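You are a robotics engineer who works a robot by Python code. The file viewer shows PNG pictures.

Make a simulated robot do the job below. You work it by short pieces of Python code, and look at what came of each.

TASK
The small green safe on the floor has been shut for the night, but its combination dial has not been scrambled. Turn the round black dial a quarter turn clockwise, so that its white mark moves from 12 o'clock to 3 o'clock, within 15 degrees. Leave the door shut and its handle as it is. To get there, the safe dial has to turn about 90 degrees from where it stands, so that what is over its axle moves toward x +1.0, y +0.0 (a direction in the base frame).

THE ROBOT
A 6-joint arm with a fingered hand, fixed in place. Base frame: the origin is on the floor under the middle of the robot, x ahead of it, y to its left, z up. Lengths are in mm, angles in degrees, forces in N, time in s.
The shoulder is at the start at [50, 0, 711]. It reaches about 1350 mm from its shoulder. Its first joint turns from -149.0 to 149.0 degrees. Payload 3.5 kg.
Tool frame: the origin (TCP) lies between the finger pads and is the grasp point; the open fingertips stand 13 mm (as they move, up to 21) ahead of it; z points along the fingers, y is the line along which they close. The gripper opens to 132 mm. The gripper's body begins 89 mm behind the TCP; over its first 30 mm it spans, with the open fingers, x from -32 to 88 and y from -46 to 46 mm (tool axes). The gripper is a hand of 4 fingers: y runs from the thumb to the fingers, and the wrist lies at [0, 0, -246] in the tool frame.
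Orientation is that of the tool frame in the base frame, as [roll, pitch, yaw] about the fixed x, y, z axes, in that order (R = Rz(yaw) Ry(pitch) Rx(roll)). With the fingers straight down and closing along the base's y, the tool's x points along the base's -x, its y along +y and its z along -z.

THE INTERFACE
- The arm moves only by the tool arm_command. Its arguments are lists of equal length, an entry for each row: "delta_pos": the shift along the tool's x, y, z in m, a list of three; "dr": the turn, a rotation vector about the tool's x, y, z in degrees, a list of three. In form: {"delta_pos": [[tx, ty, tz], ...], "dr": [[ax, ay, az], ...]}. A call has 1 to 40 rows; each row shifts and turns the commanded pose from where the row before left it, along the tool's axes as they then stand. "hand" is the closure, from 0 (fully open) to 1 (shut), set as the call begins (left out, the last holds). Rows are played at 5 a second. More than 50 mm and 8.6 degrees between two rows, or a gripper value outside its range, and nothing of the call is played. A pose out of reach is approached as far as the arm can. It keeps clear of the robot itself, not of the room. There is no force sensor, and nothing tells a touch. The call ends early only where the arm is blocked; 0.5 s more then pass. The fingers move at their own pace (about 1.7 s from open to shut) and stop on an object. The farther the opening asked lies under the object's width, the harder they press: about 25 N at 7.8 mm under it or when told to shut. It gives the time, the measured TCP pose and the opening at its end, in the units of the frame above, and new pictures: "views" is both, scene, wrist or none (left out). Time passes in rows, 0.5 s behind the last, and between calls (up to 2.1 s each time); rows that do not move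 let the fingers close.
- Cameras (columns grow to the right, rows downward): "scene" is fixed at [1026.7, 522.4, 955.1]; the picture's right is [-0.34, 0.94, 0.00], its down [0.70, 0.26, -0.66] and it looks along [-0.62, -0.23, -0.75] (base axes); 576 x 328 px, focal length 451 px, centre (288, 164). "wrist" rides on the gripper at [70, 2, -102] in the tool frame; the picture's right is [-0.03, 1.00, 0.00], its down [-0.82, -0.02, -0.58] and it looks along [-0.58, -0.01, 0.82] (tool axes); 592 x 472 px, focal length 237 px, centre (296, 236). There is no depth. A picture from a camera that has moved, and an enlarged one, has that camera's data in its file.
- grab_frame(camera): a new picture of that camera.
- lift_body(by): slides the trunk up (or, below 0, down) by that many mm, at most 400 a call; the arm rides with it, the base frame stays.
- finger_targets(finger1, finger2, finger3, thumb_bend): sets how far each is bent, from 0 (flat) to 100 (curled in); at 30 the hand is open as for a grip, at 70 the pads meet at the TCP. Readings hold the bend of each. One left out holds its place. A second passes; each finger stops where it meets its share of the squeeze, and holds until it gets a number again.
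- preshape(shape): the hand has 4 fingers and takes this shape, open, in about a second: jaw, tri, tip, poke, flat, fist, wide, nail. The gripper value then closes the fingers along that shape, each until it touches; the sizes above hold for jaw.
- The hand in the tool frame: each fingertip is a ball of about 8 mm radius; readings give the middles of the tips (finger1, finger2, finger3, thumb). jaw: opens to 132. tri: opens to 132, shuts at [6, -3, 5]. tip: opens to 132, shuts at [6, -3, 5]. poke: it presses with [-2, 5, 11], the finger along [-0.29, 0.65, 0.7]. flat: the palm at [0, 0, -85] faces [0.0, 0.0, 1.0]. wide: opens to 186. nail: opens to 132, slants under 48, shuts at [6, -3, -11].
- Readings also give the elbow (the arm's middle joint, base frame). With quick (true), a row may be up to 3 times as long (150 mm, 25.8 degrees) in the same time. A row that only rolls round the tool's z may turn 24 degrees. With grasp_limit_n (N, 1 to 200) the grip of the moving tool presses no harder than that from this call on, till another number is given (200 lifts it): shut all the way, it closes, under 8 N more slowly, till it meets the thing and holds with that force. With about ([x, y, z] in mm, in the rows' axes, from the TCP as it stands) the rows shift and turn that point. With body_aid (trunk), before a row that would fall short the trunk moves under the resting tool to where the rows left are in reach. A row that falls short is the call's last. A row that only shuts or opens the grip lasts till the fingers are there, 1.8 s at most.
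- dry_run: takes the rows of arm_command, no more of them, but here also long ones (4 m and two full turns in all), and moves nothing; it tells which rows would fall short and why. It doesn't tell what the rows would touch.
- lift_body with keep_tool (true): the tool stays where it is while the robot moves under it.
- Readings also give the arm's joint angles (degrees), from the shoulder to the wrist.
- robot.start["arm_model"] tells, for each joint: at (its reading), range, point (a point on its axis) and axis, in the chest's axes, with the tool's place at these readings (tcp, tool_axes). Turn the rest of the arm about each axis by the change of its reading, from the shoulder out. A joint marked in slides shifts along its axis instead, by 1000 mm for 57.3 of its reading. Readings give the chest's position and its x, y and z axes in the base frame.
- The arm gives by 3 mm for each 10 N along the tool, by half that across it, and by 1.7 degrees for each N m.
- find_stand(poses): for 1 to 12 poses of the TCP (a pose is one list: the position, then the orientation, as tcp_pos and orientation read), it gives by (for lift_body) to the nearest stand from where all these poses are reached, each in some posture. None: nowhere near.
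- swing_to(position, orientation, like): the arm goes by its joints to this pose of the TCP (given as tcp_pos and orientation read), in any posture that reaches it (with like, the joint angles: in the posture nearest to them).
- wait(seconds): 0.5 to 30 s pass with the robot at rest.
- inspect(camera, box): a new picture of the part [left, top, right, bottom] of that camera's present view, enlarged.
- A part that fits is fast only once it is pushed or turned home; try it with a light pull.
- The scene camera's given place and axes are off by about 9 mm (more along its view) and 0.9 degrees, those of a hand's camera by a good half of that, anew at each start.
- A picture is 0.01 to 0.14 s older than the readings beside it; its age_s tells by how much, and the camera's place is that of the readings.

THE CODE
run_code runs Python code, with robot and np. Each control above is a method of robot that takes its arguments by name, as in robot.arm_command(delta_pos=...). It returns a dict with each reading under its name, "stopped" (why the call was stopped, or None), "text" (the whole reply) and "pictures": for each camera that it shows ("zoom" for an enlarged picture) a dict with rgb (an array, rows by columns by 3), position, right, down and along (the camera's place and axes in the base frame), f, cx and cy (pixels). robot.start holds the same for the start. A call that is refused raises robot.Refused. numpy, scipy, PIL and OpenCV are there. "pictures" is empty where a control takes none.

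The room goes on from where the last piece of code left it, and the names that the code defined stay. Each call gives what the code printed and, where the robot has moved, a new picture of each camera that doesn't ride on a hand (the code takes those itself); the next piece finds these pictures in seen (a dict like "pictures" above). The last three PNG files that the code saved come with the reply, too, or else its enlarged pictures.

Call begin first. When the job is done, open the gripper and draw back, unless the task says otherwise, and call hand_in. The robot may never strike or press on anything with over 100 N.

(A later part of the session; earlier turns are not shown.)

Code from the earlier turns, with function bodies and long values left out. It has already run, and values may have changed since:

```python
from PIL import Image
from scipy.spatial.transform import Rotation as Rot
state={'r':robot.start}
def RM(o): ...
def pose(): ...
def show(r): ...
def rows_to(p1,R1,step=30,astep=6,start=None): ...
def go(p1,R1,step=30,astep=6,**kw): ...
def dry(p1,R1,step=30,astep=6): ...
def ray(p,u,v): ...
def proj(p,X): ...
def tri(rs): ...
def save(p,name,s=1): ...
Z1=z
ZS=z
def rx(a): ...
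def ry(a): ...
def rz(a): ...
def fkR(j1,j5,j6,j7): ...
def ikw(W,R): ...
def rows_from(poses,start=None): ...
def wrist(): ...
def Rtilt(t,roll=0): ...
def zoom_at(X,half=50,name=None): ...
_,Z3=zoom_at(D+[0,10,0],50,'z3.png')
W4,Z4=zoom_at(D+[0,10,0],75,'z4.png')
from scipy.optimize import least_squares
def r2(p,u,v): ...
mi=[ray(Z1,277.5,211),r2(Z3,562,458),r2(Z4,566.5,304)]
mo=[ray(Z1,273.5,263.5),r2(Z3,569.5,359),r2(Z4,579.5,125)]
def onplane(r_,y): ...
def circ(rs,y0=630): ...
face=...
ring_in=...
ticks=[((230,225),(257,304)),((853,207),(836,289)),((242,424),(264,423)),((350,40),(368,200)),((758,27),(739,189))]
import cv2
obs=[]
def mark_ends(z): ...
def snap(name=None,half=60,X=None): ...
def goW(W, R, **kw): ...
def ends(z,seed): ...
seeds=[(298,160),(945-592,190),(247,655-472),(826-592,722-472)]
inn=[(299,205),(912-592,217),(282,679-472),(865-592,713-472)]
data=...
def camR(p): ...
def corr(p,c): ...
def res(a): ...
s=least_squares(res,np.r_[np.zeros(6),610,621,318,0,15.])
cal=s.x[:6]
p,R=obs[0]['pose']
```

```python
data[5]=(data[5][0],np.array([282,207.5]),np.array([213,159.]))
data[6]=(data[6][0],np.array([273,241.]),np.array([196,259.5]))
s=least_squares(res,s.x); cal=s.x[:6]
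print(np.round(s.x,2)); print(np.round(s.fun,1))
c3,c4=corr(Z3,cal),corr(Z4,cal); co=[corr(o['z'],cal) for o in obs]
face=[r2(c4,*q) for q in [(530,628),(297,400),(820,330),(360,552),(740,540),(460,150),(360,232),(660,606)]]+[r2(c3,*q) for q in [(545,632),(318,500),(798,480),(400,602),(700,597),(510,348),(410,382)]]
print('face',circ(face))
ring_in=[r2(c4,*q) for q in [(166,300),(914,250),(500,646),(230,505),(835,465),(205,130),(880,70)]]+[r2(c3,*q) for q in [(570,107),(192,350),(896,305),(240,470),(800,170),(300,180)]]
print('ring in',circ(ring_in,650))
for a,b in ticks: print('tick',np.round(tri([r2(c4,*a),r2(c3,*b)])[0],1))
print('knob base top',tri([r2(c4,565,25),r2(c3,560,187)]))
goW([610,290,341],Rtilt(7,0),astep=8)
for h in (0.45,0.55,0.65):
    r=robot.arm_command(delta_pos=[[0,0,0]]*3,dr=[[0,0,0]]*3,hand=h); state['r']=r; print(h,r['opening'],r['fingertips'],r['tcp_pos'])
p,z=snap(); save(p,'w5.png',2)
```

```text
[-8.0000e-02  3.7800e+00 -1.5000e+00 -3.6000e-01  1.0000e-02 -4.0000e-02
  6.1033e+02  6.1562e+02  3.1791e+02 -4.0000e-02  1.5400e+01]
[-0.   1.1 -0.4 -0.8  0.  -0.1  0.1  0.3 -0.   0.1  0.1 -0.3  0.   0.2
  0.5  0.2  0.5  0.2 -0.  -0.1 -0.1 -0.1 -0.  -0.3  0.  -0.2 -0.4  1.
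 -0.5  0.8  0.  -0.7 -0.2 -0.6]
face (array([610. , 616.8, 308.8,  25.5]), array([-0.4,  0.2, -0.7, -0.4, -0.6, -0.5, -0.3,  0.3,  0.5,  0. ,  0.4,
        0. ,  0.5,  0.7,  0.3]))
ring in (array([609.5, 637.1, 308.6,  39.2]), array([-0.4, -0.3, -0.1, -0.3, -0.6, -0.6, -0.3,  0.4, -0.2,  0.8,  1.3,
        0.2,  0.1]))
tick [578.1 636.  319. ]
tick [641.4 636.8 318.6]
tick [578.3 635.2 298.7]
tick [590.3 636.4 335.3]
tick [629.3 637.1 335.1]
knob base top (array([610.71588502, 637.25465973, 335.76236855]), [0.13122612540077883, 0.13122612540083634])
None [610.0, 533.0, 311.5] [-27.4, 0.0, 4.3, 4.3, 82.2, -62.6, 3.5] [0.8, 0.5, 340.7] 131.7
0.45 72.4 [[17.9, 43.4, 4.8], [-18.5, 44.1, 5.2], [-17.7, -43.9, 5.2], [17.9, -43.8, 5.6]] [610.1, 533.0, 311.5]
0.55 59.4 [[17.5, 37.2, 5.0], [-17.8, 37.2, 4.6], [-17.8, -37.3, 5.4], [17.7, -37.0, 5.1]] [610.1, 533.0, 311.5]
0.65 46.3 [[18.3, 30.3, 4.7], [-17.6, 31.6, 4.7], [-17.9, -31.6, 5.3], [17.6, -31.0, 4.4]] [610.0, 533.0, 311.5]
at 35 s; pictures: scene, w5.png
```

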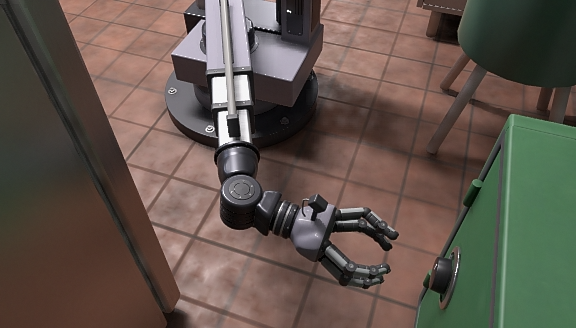

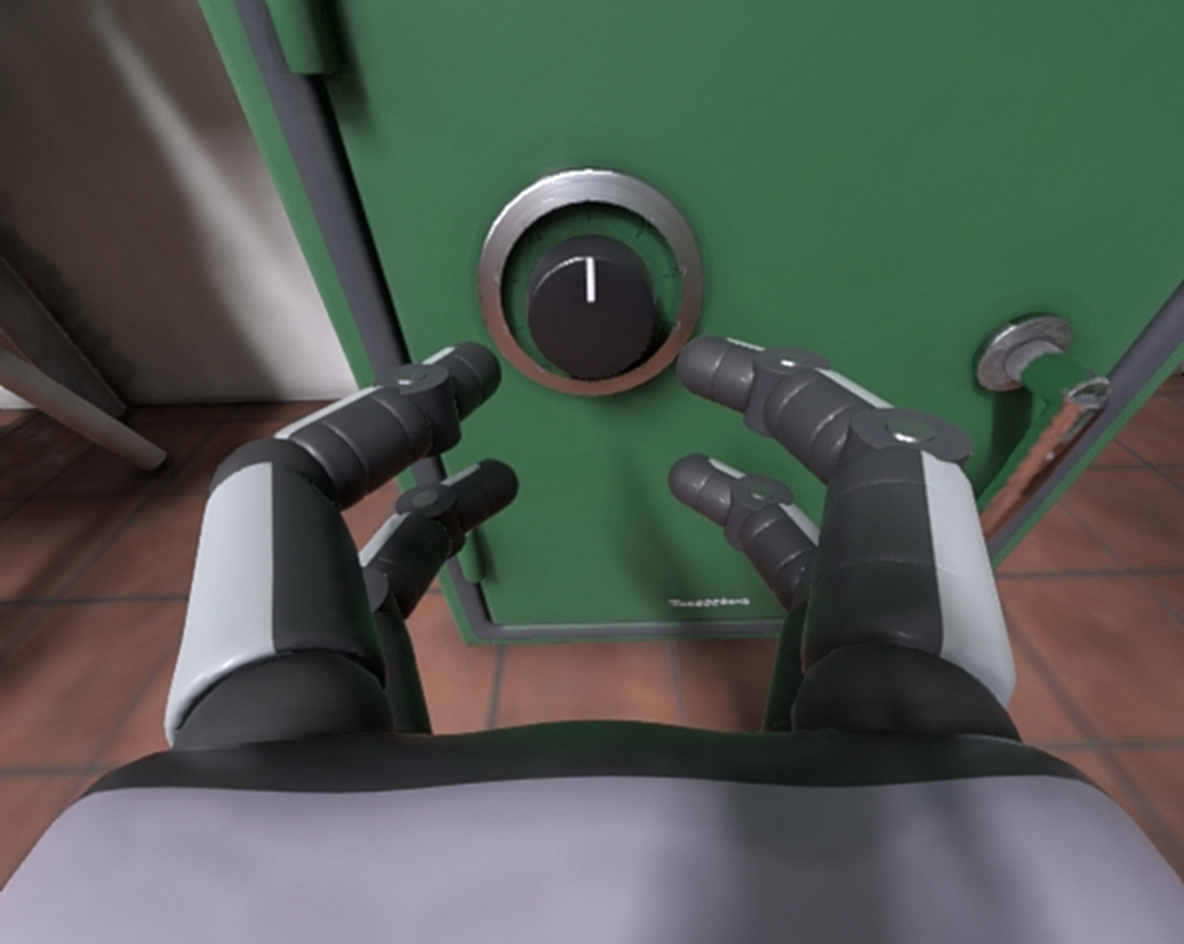

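```python
r=robot.lift_body(by=-5); state['r']=r; show(r); print(r['trunk travel left (down, up)'])
CZ=335.8
def grip_pose(G,phi,cz=None):
    cz=CZ if cz is None else cz
    t=np.degrees(np.arcsin((cz-G[2])/251/np.cos(np.radians(phi))))
    R=ry(phi)@Rtilt(t); return np.array(G,float)-5*R[:,2],R
G0=np.array([610,588,309.])
p1,Ra=grip_pose(G0,-45)
goW(p1-246*Ra[:,2],Ra,hand=0.5)
print(np.round(p1,1)); print(Rot.from_matrix(Ra.T@pose()[1]).as_rotvec(degrees=True))
p,z=snap(half=90); save(p,'w6.png',2)
def overlay(p,name,s=2,C=(610,616.5,309),rad=25.5):
    q=corr(p,cal); im=cv2.resize(p['rgb'],None,fx=s,fy=s,interpolation=cv2.INTER_CUBIC)
    for a in np.radians(np.arange(0,360,15)):
        u=proj(q,np.array(C)+rad*np.array([np.sin(a),0,np.cos(a)]))*s
        cv2.circle(im,(int(u[0]),int(u[1])),2,(255,255,0),-1)
    P,R=pose()
    for t in state['r']['fingertips']:
        u=proj(q,P+R@np.array(t))*s; cv2.circle(im,(int(u[0]),int(u[1])),3,(0,255,255),-1)
    Image.fromarray(im).save(name)
overlay(p,'w6.png'); overlay(z,'z6.png')
```

```text
stopped None
clock 35.5
tcp_pos [611.1, 533.5, 306.1]
orientation [-179.6, -82.8, 89.4]
opening 46.3
shape jaw
bend [56.0, 56.0, 56.0, 56.0]
fingertips [[18.3, 30.3, 4.7], [-17.6, 31.6, 4.7], [-17.9, -31.6, 5.3], [17.6, -31.0, 4.4]]
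joint angles [-27.4, 0.0, 4.3, 4.3, 81.9, -62.7, 3.8]
chest position [1.6, -0.7, 336.0]
[-1.0, 969.0]
None [609.9, 583.9, 310.1] [-32.5, 0.0, 4.4, 4.4, 82.5, -51.9, -40.7] [0.6, 0.4, 336.4] 65.9
[609.5 583.1 309.5]
[ 0.09568173  0.49561489 -0.01929732]
at 37 s; pictures: scene, w6.png, z6.png
```

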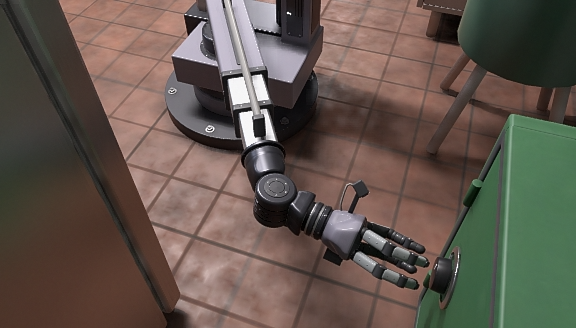

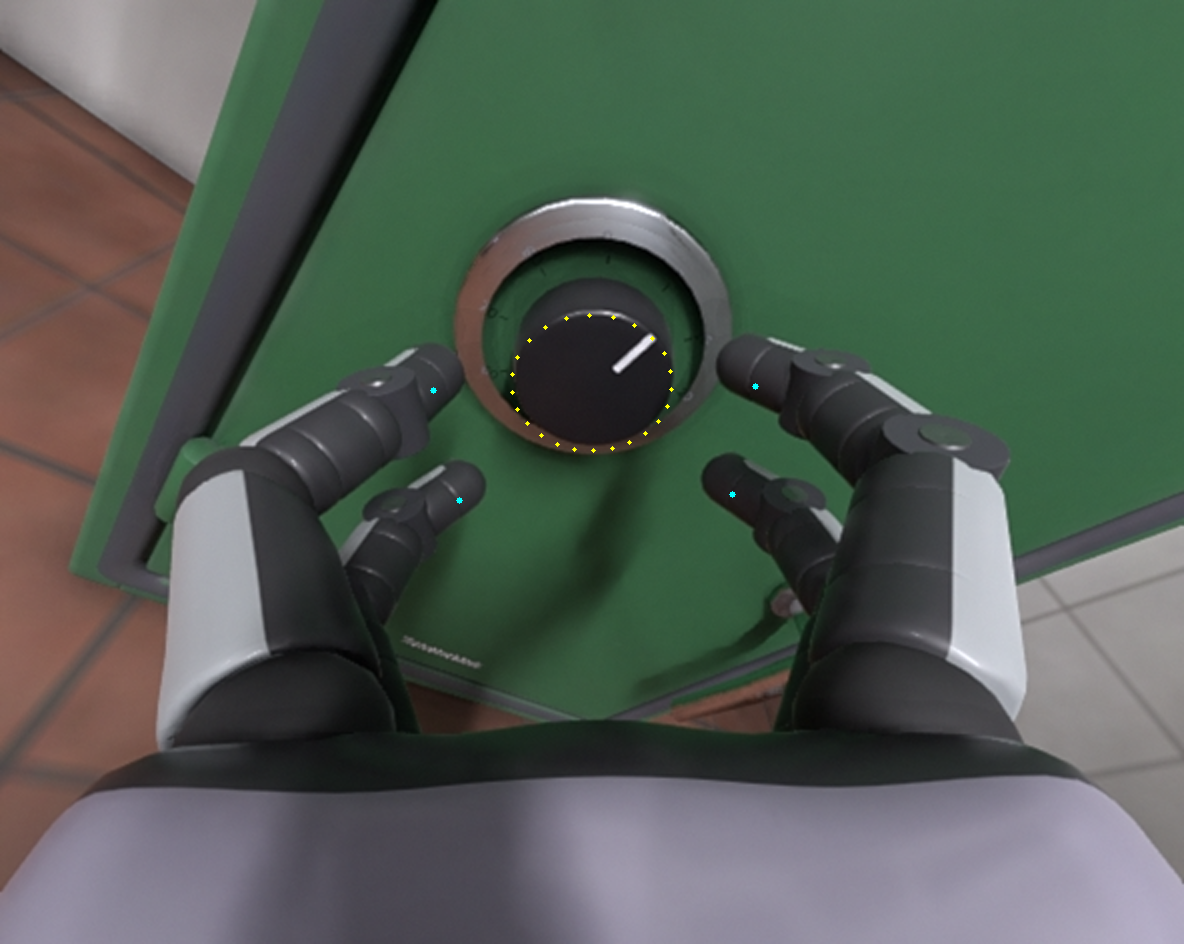

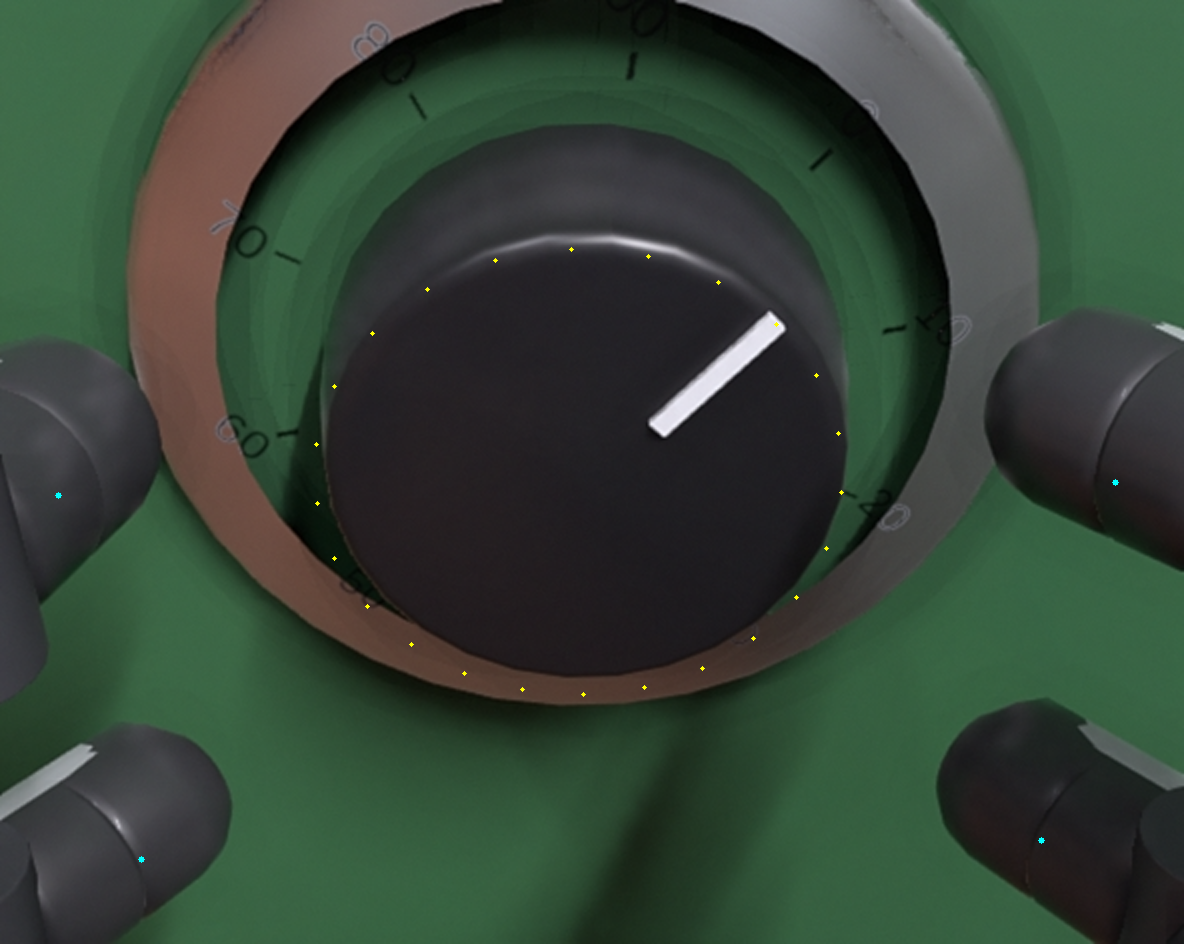

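```python
Cs=[];Ps=[]
for o in obs:
    P,R=o['pose']; Cs.append(R.T@camR(o['z'])); Ps.append(R.T@(o['z']['position']-P))
print(np.round(Ps,1))
Cm=Rot.from_matrix(np.array(Cs)).mean().as_matrix(); print(np.round(Cm.T,4))
def toolcam(z):
    q=dict(z); q['position']=np.array([70.3,1.8,-102.3]); q['right'],q['down'],q['along']=Cm.T; return corr(q,cal)
zt=toolcam(z); print(zt['position'])
for uv,x in [((1082,410),18),((1025,787),-18),((62,436),18),((143,810),-18)]:
    o,d=r2(zt,*uv); print(np.round(o+d*(x-o[0])/d[0],1))
P,R=pose()
for X in (np.array([610.3,615.6,317.9]),np.array([610.3,615.6,333.3])): print(np.round(R.T@(X-P),1), np.round(2*proj(zt,R.T@(X-P))))
zs=robot.inspect(camera='scene',box=[370,230,480,310])['pictures']['zoom']; save(zs,'zs2.png',2)
```

```text
[[  71.5    0.8 -103.9]
 [  71.1    2.5 -104.1]
 [  70.4    1.4  -99.9]
 [  69.6    1.1 -102.9]
 [  71.     1.9 -101.2]
 [  73.6    0.9 -102.4]]
[[-2.570e-02  9.997e-01 -7.000e-04]
 [-8.156e-01 -2.130e-02 -5.782e-01]
 [-5.780e-01 -1.430e-02  8.159e-01]]
[  68.08584547    1.66324433 -105.70681767]
[18.  40.2 10.7]
[-18.   40.5   9.3]
[ 18.  -40.7  10.4]
[-18.  -40.6   8.5]
[ 9.7  5.9 30.6] [639. 418.]
[20.5 16.7 29.1] [763. 307.]
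at 37 s; pictures: zs2.png
```

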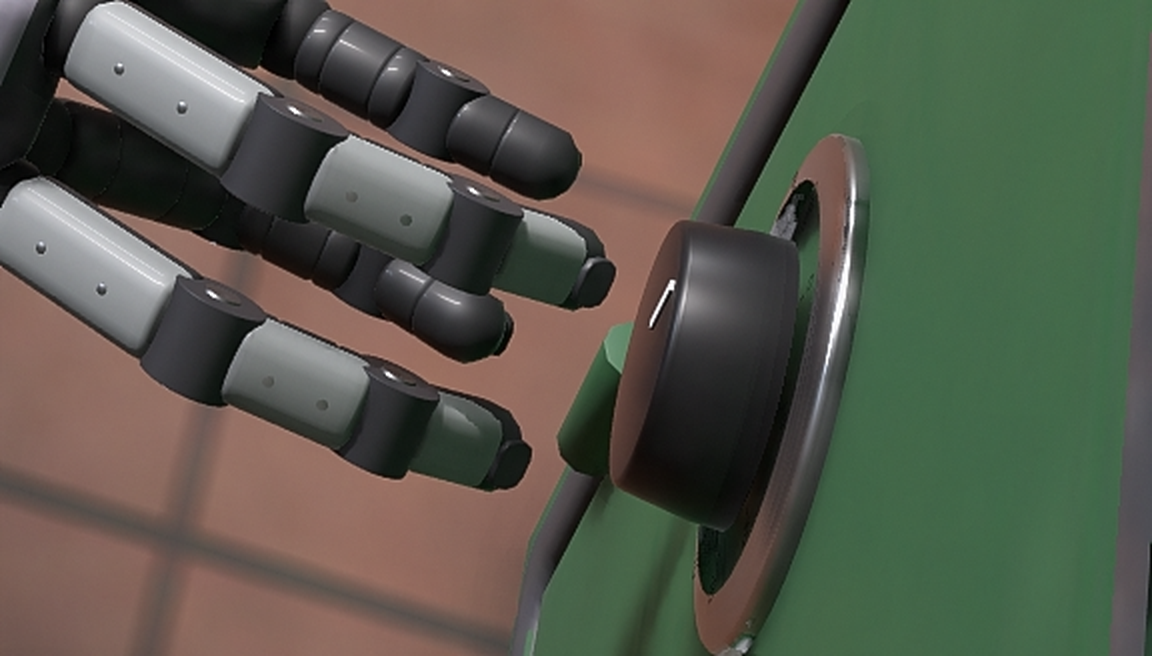

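```python
def shift(d,n=None,**kw):
    d=np.array(d,float); R=pose()[1]; n=n or int(max(1,np.ceil(np.linalg.norm(d)/5)))
    r=robot.arm_command(delta_pos=[(R.T@d/n/1000).tolist()]*n+[[0,0,0]],dr=[[0,0,0]]*(n+1),**kw); state['r']=r
    print(r['stopped'],r['tcp_pos'],r['joint angles'],r['opening']); return r
shift([0,29,0],hand=0.53)
p,z=snap(half=90); overlay(z,'z7.png')
zs=robot.inspect(camera='scene',box=[385,235,480,310])['pictures']['zoom']; save(zs,'zs3.png',2)
```

```text
None [610.5, 612.4, 310.0] [-34.6, 0.0, 4.8, 4.8, 82.3, -49.8, -40.2] 61.7
at 39 s; pictures: scene, z7.png, zs3.png
```

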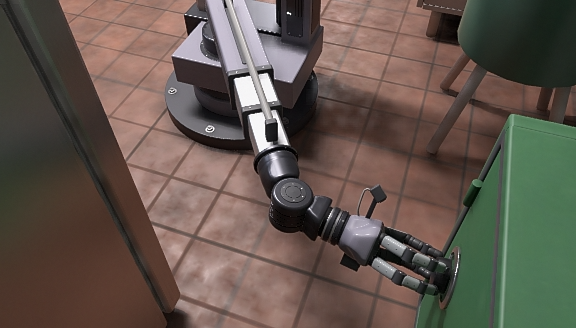

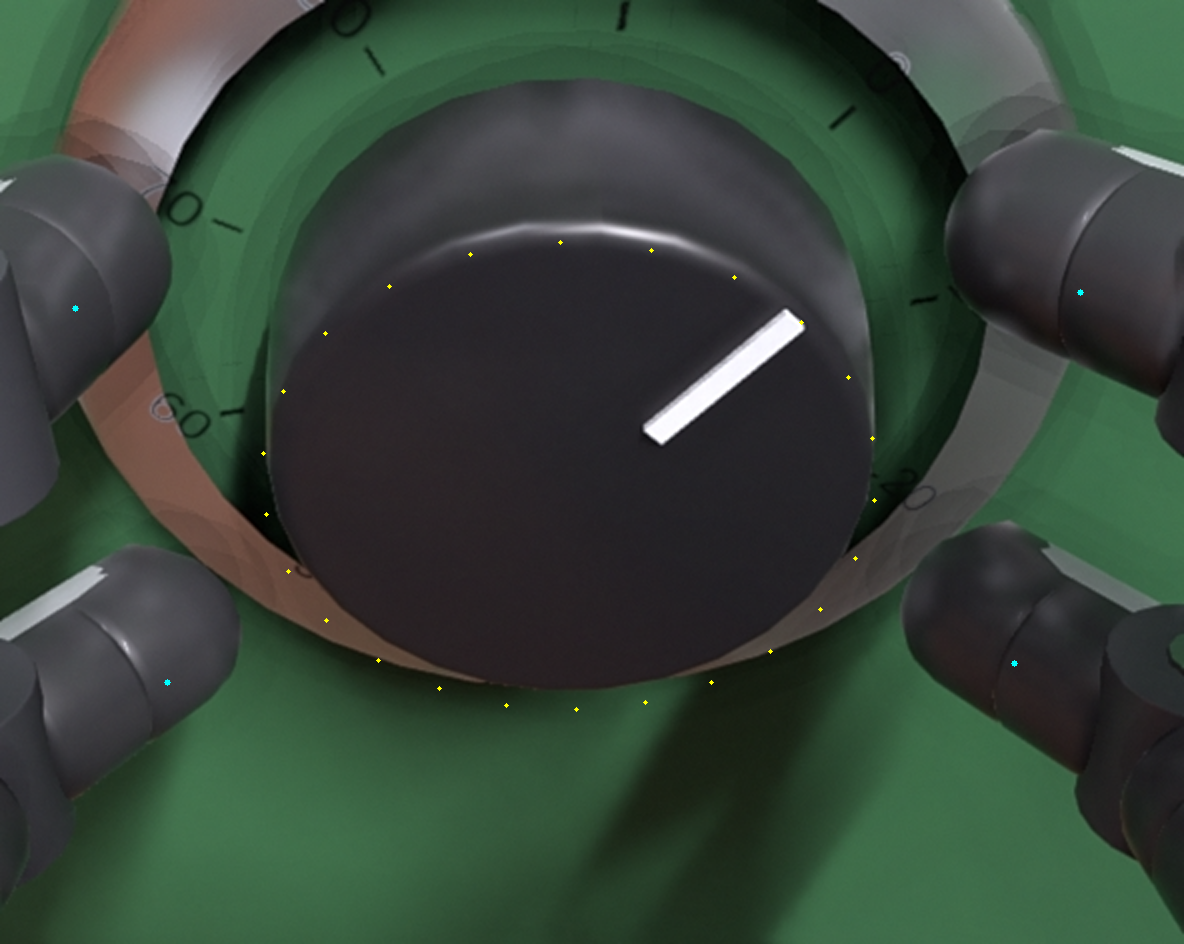

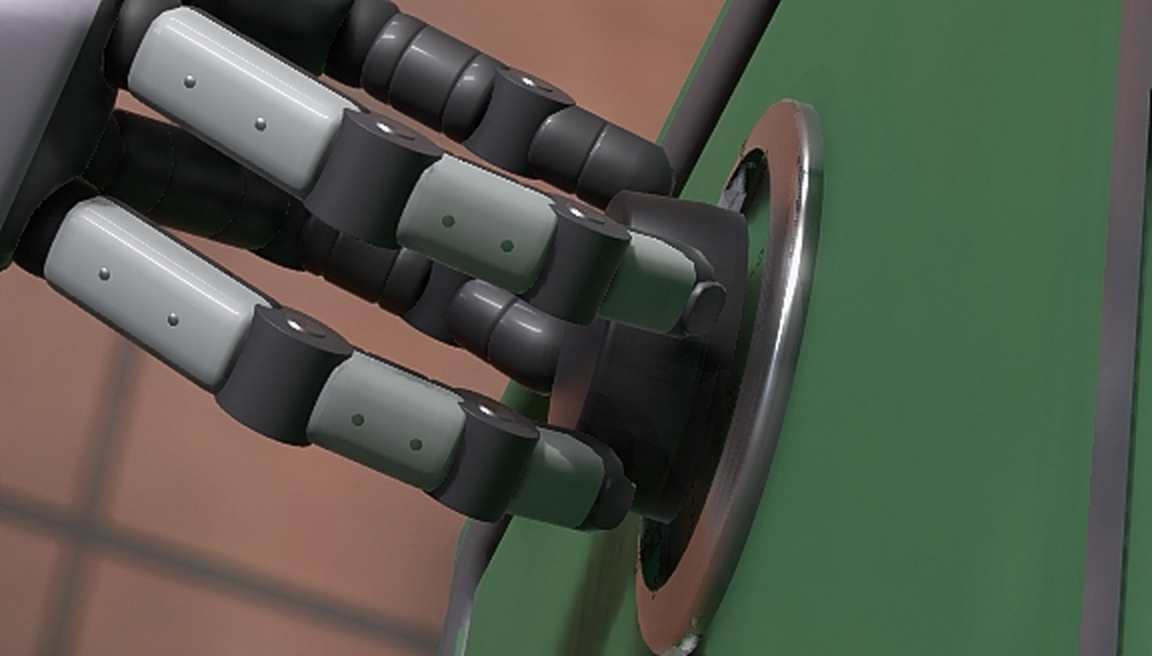

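```python
shift([0,3,0])
r=robot.arm_command(delta_pos=[[0,0,0]]*8,dr=[[0,0,0]]*8,hand=0.85,grasp_limit_n=15); state['r']=r; show(r)
p,z=snap(half=90); save(z,'z8.png',2)
zs=robot.inspect(camera='scene',box=[385,235,480,310])['pictures']['zoom']; save(zs,'zs4.png',2)
```

```text
None [610.2, 615.6, 309.4] [-34.8, 0.0, 4.9, 4.9, 82.3, -49.6, -40.2] 61.7
stopped None
clock 42.0
tcp_pos [610.5, 615.9, 309.3]
orientation [98.3, -44.5, 168.3]
opening 37.5
shape jaw
bend [60.0, 59.0, 59.0, 59.0]
fingertips [[17.5, 25.2, 4.4], [-18.0, 27.8, 4.6], [-17.2, -26.9, 4.9], [19.0, -23.9, 3.8]]
joint angles [-34.8, 0.0, 4.9, 4.9, 82.3, -49.6, -40.2]
chest position [0.6, 0.4, 336.4]
at 42 s; pictures: scene, z8.png, zs4.png
```

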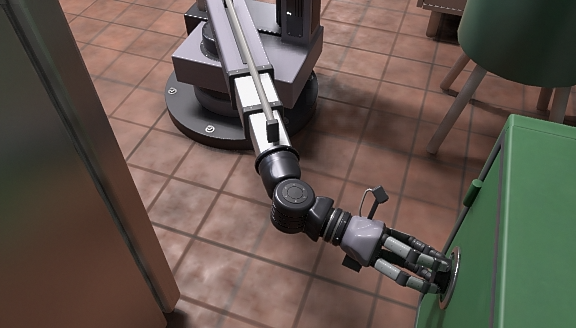

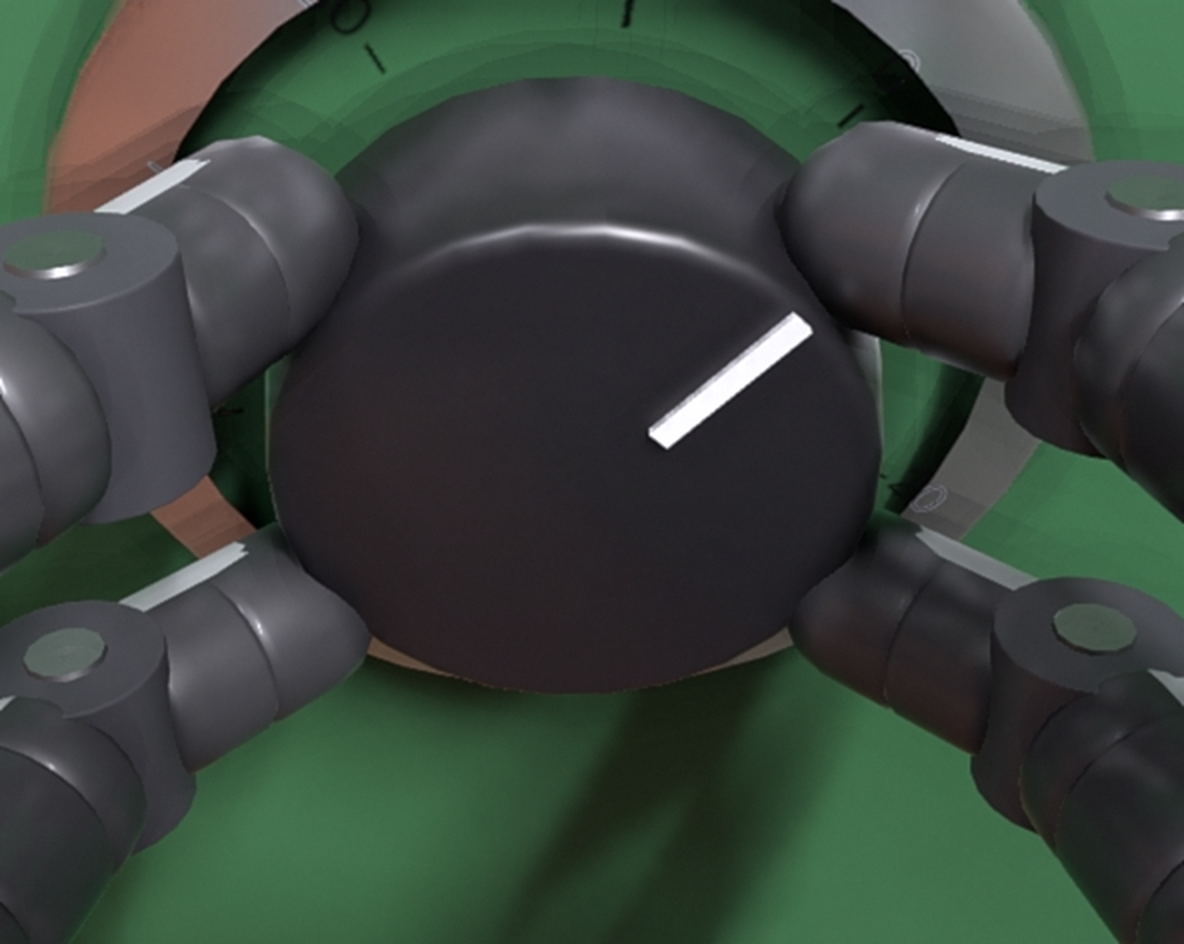

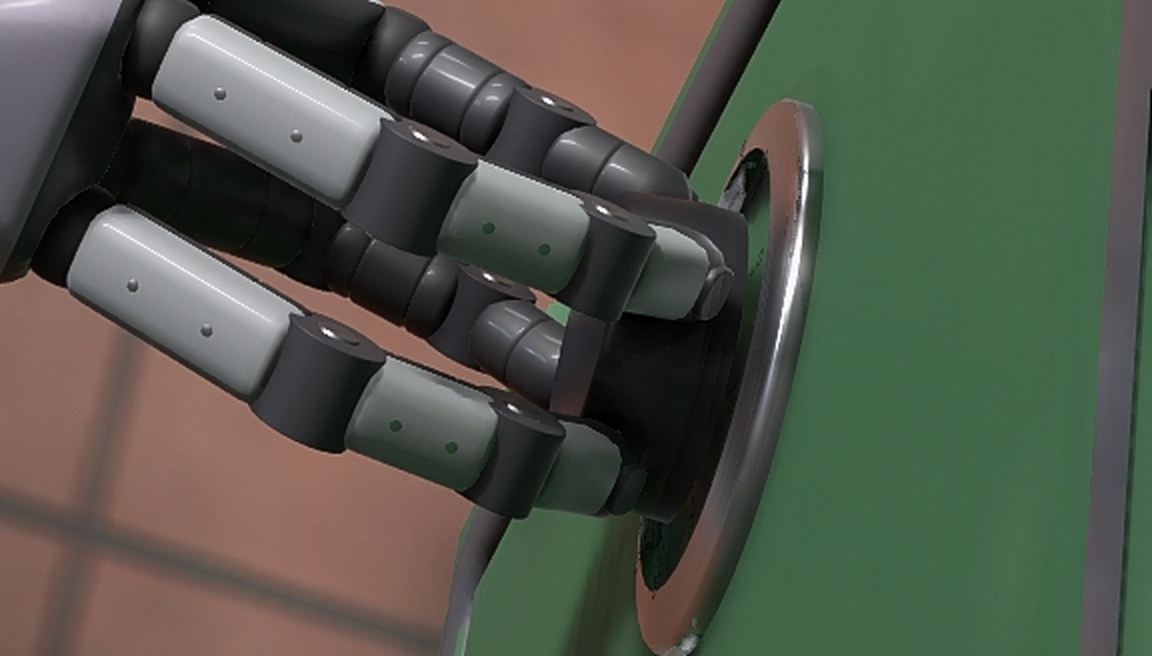

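```python
G=np.array([610,620.5,309.])
def turn(a,b,step=3):
    n=int(np.ceil(abs(b-a)/step))
    ps=[grip_pose(G,f) for f in np.linspace(a,b,n+1)]
    dp,dr=rows_from(ps[1:],start=ps[0])
    t=robot.dry_run(delta_pos=dp,dr=dr)['text']; print(t.splitlines()[0])
    if not t.startswith('every row'): return
    r=robot.arm_command(delta_pos=dp+[[0,0,0]],dr=dr+[[0,0,0]]); state['r']=r; show(r)
def mark_angle(z):
    q=corr(z,cal); g=z['rgb'].min(axis=2)
    n,lab,st,cen=cv2.connectedComponentsWithStats((g>190).astype(np.uint8))
    out=[]
    for l in range(1,n):
        if st[l,4]<150: continue
        ys,xs=np.nonzero(lab==l)
        X=np.array([onplane(ray(q,u+.5,v+.5),615.6)[[0,2]] for u,v in zip(xs,ys)])
        c=X.mean(0)-[610,309]
        if not 11<np.linalg.norm(c)<21: continue
        w,V=np.linalg.eigh(np.cov(X.T)); d=V[:,1]*np.sign(V[:,1]@c)
        out.append(dict(direction=round(np.degrees(np.arctan2(d[0],d[1])),1),place=round(np.degrees(np.arctan2(c[0],c[1])),1),length=round(np.sqrt(12*w[1]),1)))
    return out
print('before',mark_angle(z))
turn(-45,-15)
p,z=snap(half=90); save(z,'z9.png',2); print(mark_angle(z))
```

```text
before [{'direction': np.float64(-0.9), 'place': np.float64(-2.1), 'length': np.float64(15.2)}]
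every row is in reach
stopped None
clock 44.3
tcp_pos [609.2, 614.9, 310.6]
orientation [111.1, -73.6, 157.9]
opening 36.9
shape jaw
bend [60.0, 59.0, 60.0, 59.0]
fingertips [[18.2, 25.8, 5.3], [-18.0, 27.8, 4.6], [-17.2, -25.7, 4.8], [18.1, -22.4, 4.1]]
joint angles [-33.8, 0.0, 5.3, 5.3, 82.8, -54.7, -11.1]
chest position [0.6, 0.4, 336.4]
[{'direction': np.float64(28.7), 'place': np.float64(23.7), 'length': np.float64(14.8)}]
at 44 s; pictures: scene, z9.png
```

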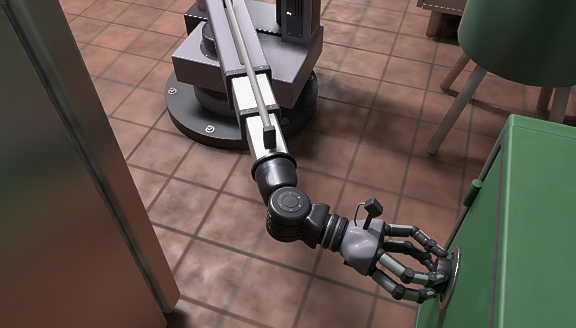

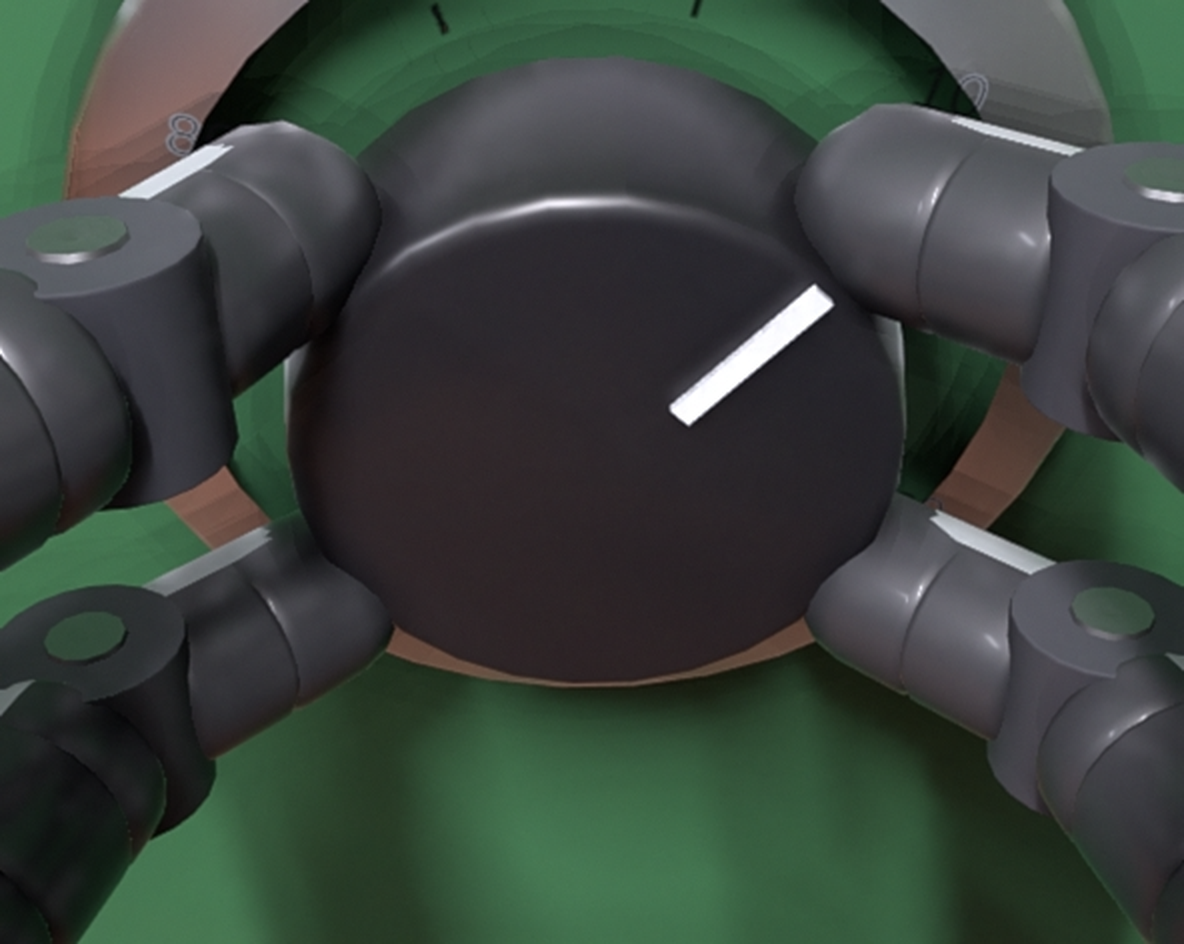

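```python
turn(-15,45.5)
p,z=snap(half=90); save(z,'z10.png',2); print(mark_angle(z))
```

```text
every row is in reach
stopped None
clock 48.9
tcp_pos [612.5, 615.7, 311.1]
orientation [-98.0, -44.2, 11.3]
opening 37.7
shape jaw
bend [60.0, 59.0, 60.0, 59.0]
fingertips [[17.8, 25.1, 4.2], [-18.0, 27.8, 4.6], [-17.7, -24.6, 4.3], [18.1, -22.4, 4.1]]
joint angles [-32.3, 0.0, 6.2, 6.2, 83.6, -63.7, 48.5]
chest position [0.6, 0.4, 336.4]
[]
at 49 s; pictures: scene, z10.png
```

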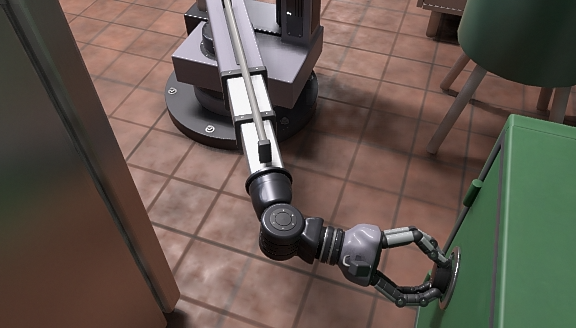

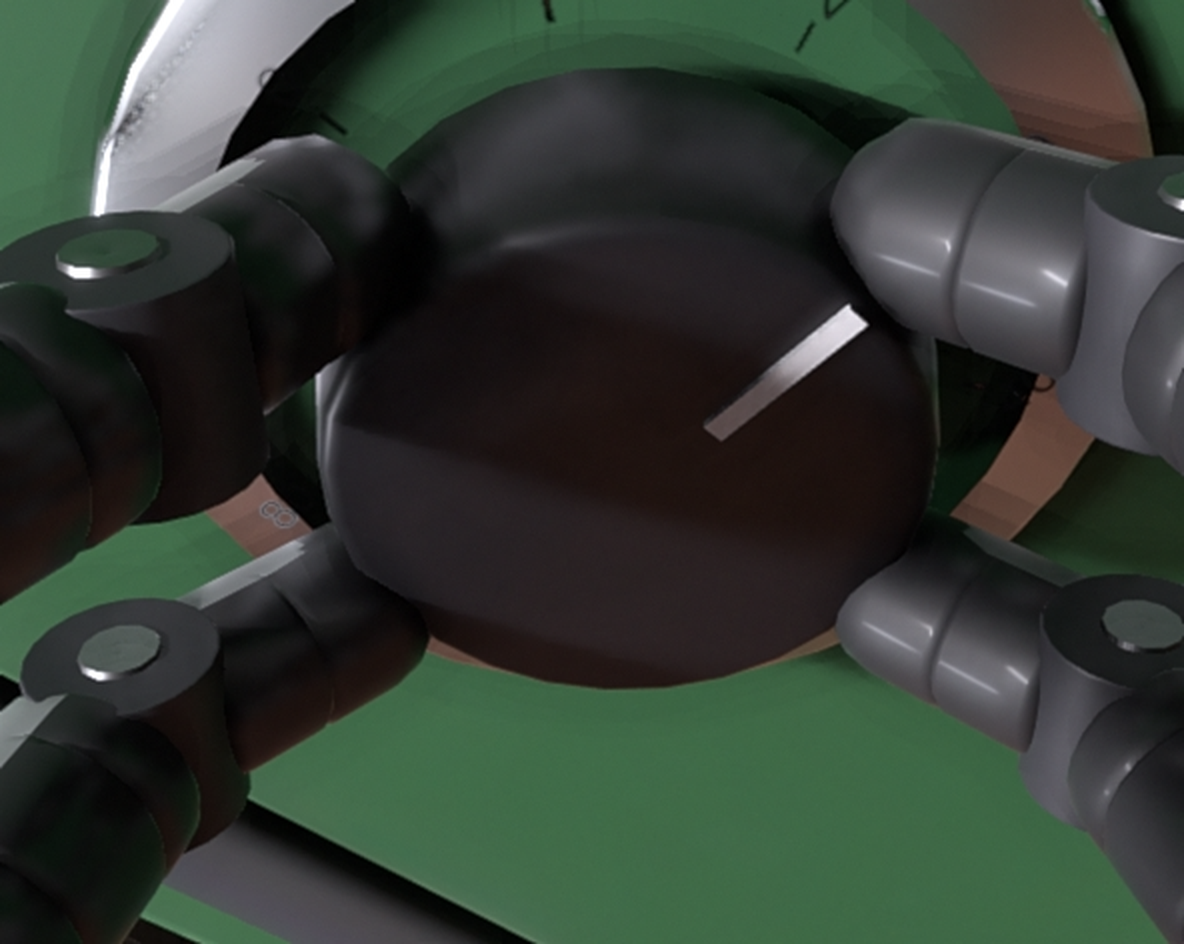

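```python
q=corr(z,cal); a=onplane(r2(q,713,433),615.6); b=onplane(r2(q,859,314),615.6); d=b-a
print('angle held',np.degrees(np.arctan2(d[0],d[2])))
r=robot.arm_command(delta_pos=[[0,0,0]]*6,dr=[[0,0,0]]*6,hand=0.45); state['r']=r; print(r['opening'],r['tcp_pos'])
assert r['opening']>60
shift([0,-85,0],n=10)
goW([610,285,336],Rtilt(6,0),hand=0.0)
r=robot.wait(seconds=2); state['r']=r; show(r)
p,z=snap(half=85); save(z,'z11.png',2); save(p,'w11.png',2); print(mark_angle(z))
```

```text
angle held 89.33885926456459
71.8 [610.7, 615.5, 310.2]
None [609.7, 529.9, 310.2] [-26.1, 0.0, 4.9, 4.9, 83.8, -70.4, 47.6] 71.8
None [609.2, 530.4, 309.5] [-27.1, 0.0, 4.2, 4.2, 83.1, -62.9, 3.3] [0.6, 0.4, 336.4] 132.2
stopped None
clock 57.9
tcp_pos [609.4, 530.4, 309.6]
orientation [-177.6, -84.0, 87.5]
opening 132.2
shape jaw
bend [30.0, 30.0, 30.0, 30.0]
fingertips [[18.0, 74.0, 5.5], [-18.3, 73.9, 5.1], [-17.8, -74.1, 5.0], [18.0, -74.0, 5.3]]
joint angles [-27.0, 0.0, 4.2, 4.2, 83.2, -63.0, 3.4]
chest position [0.6, 0.4, 336.4]
[{'direction': np.float64(98.2), 'place': np.float64(97.4), 'length': np.float64(15.1)}]
at 58 s; pictures: scene, z11.png, w11.png
```

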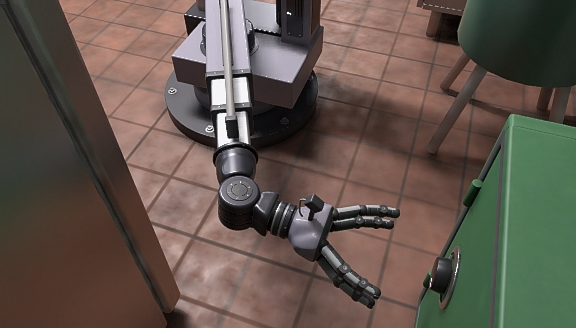

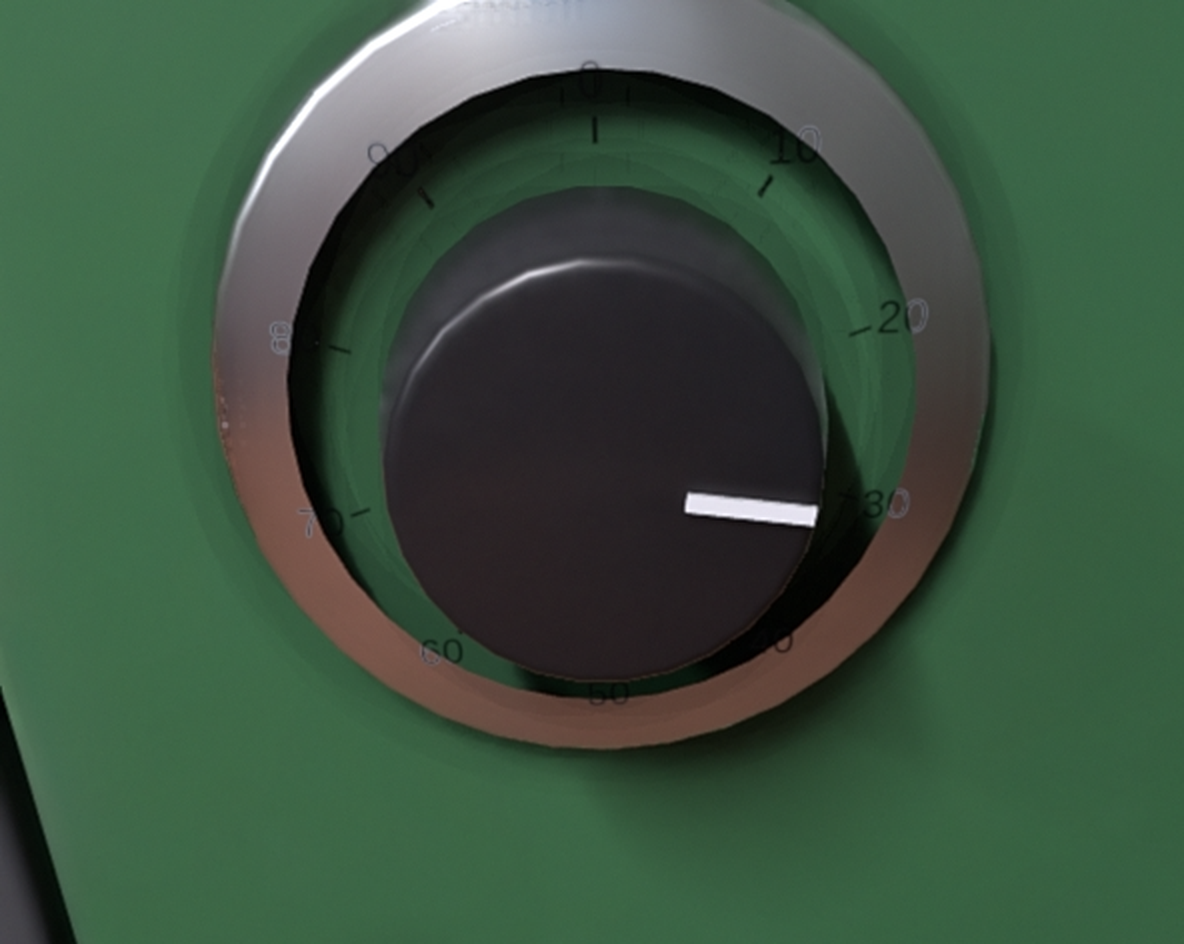

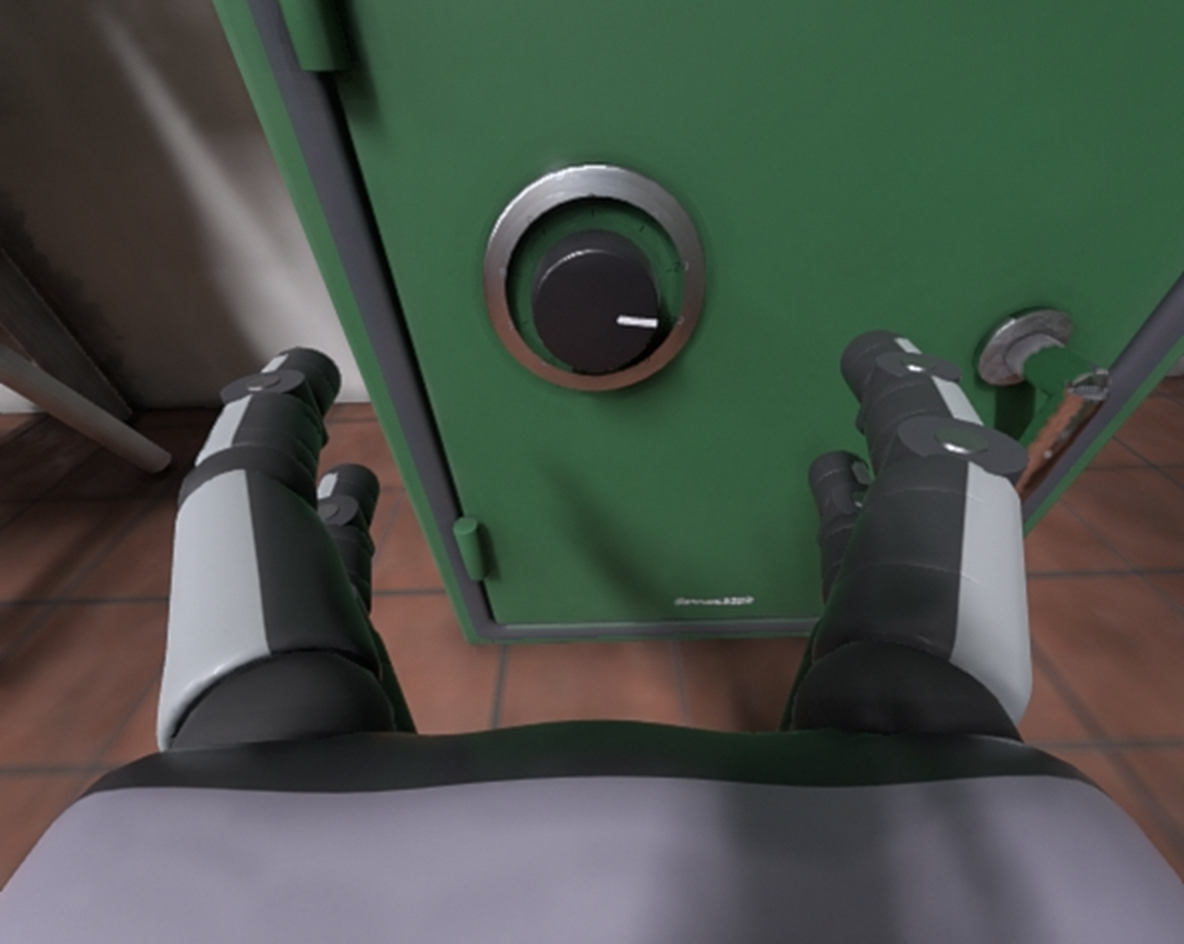

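```python
for i in range(2):
    r=robot.wait(seconds=10); state['r']=r
    p,z=snap(half=85); print(r['clock'],mark_angle(z))
```

```text
67.9 [{'direction': np.float64(98.2), 'place': np.float64(97.4), 'length': np.float64(15.1)}]
77.9 [{'direction': np.float64(98.1), 'place': np.float64(97.5), 'length': np.float64(15.0)}]
at 78 s; pictures: scene, 083_zoom.png, 086_zoom.png
```

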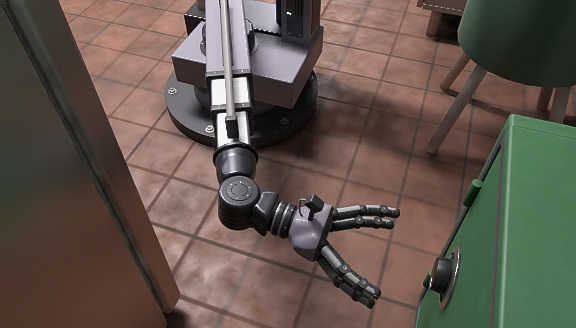

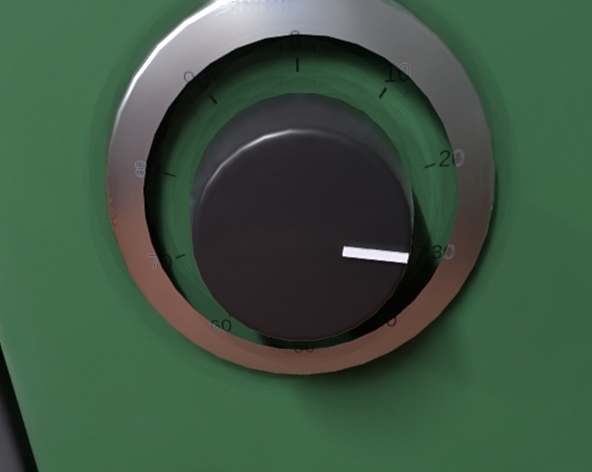

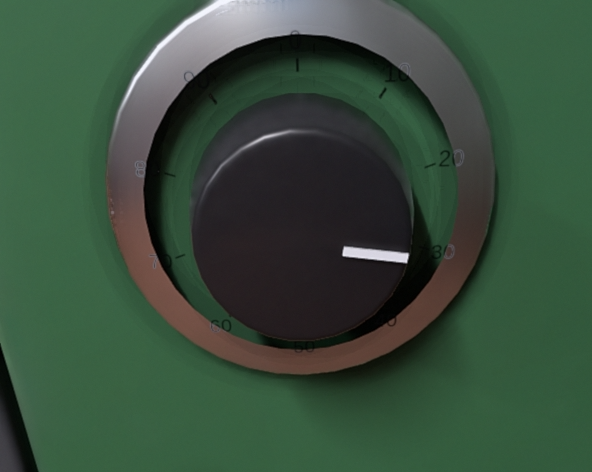

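```python
shift([-30,-30,0],n=4)
r=robot.lift_body(by=80); state['r']=r; show(r)
p,z=snap(half=65); save(p,'w12.png',2); print(mark_angle(z))
```

```text
None [580.0, 500.0, 308.3] [-25.7, 0.0, 3.1, 3.1, 83.3, -64.3, 3.2] 132.2
stopped None
clock 80.7
tcp_pos [580.1, 499.8, 387.6]
orientation [-179.4, -83.6, 89.4]
opening 132.2
shape jaw
bend [30.0, 30.0, 30.0, 30.0]
fingertips [[18.0, 74.0, 5.5], [-18.3, 73.9, 5.1], [-17.8, -74.1, 5.0], [18.0, -74.0, 5.3]]
joint angles [-25.7, 0.0, 3.1, 3.1, 83.0, -64.3, 3.1]
chest position [-0.3, 0.3, 416.2]
[{'direction': np.float64(98.0), 'place': np.float64(100.3), 'length': np.float64(15.6)}]
at 81 s; pictures: scene, w12.png
```

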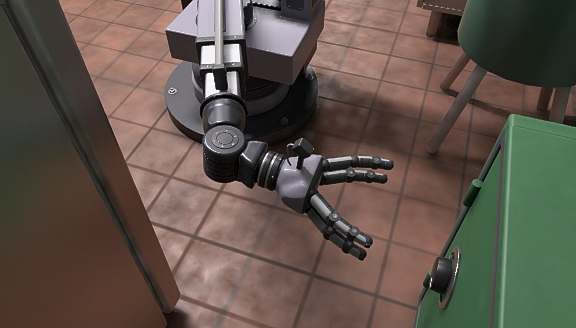

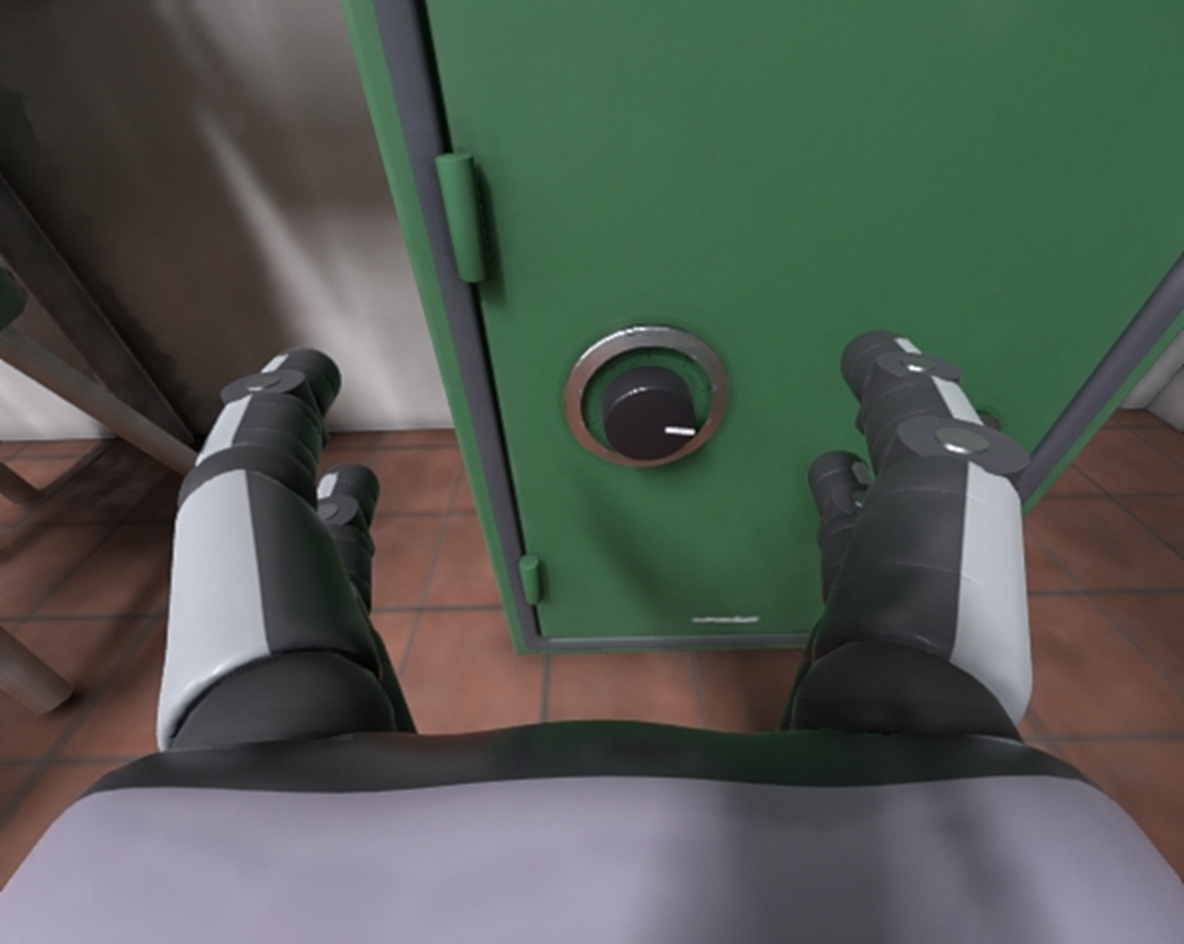

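Request:
hand_in()

```text
Handed in.
```

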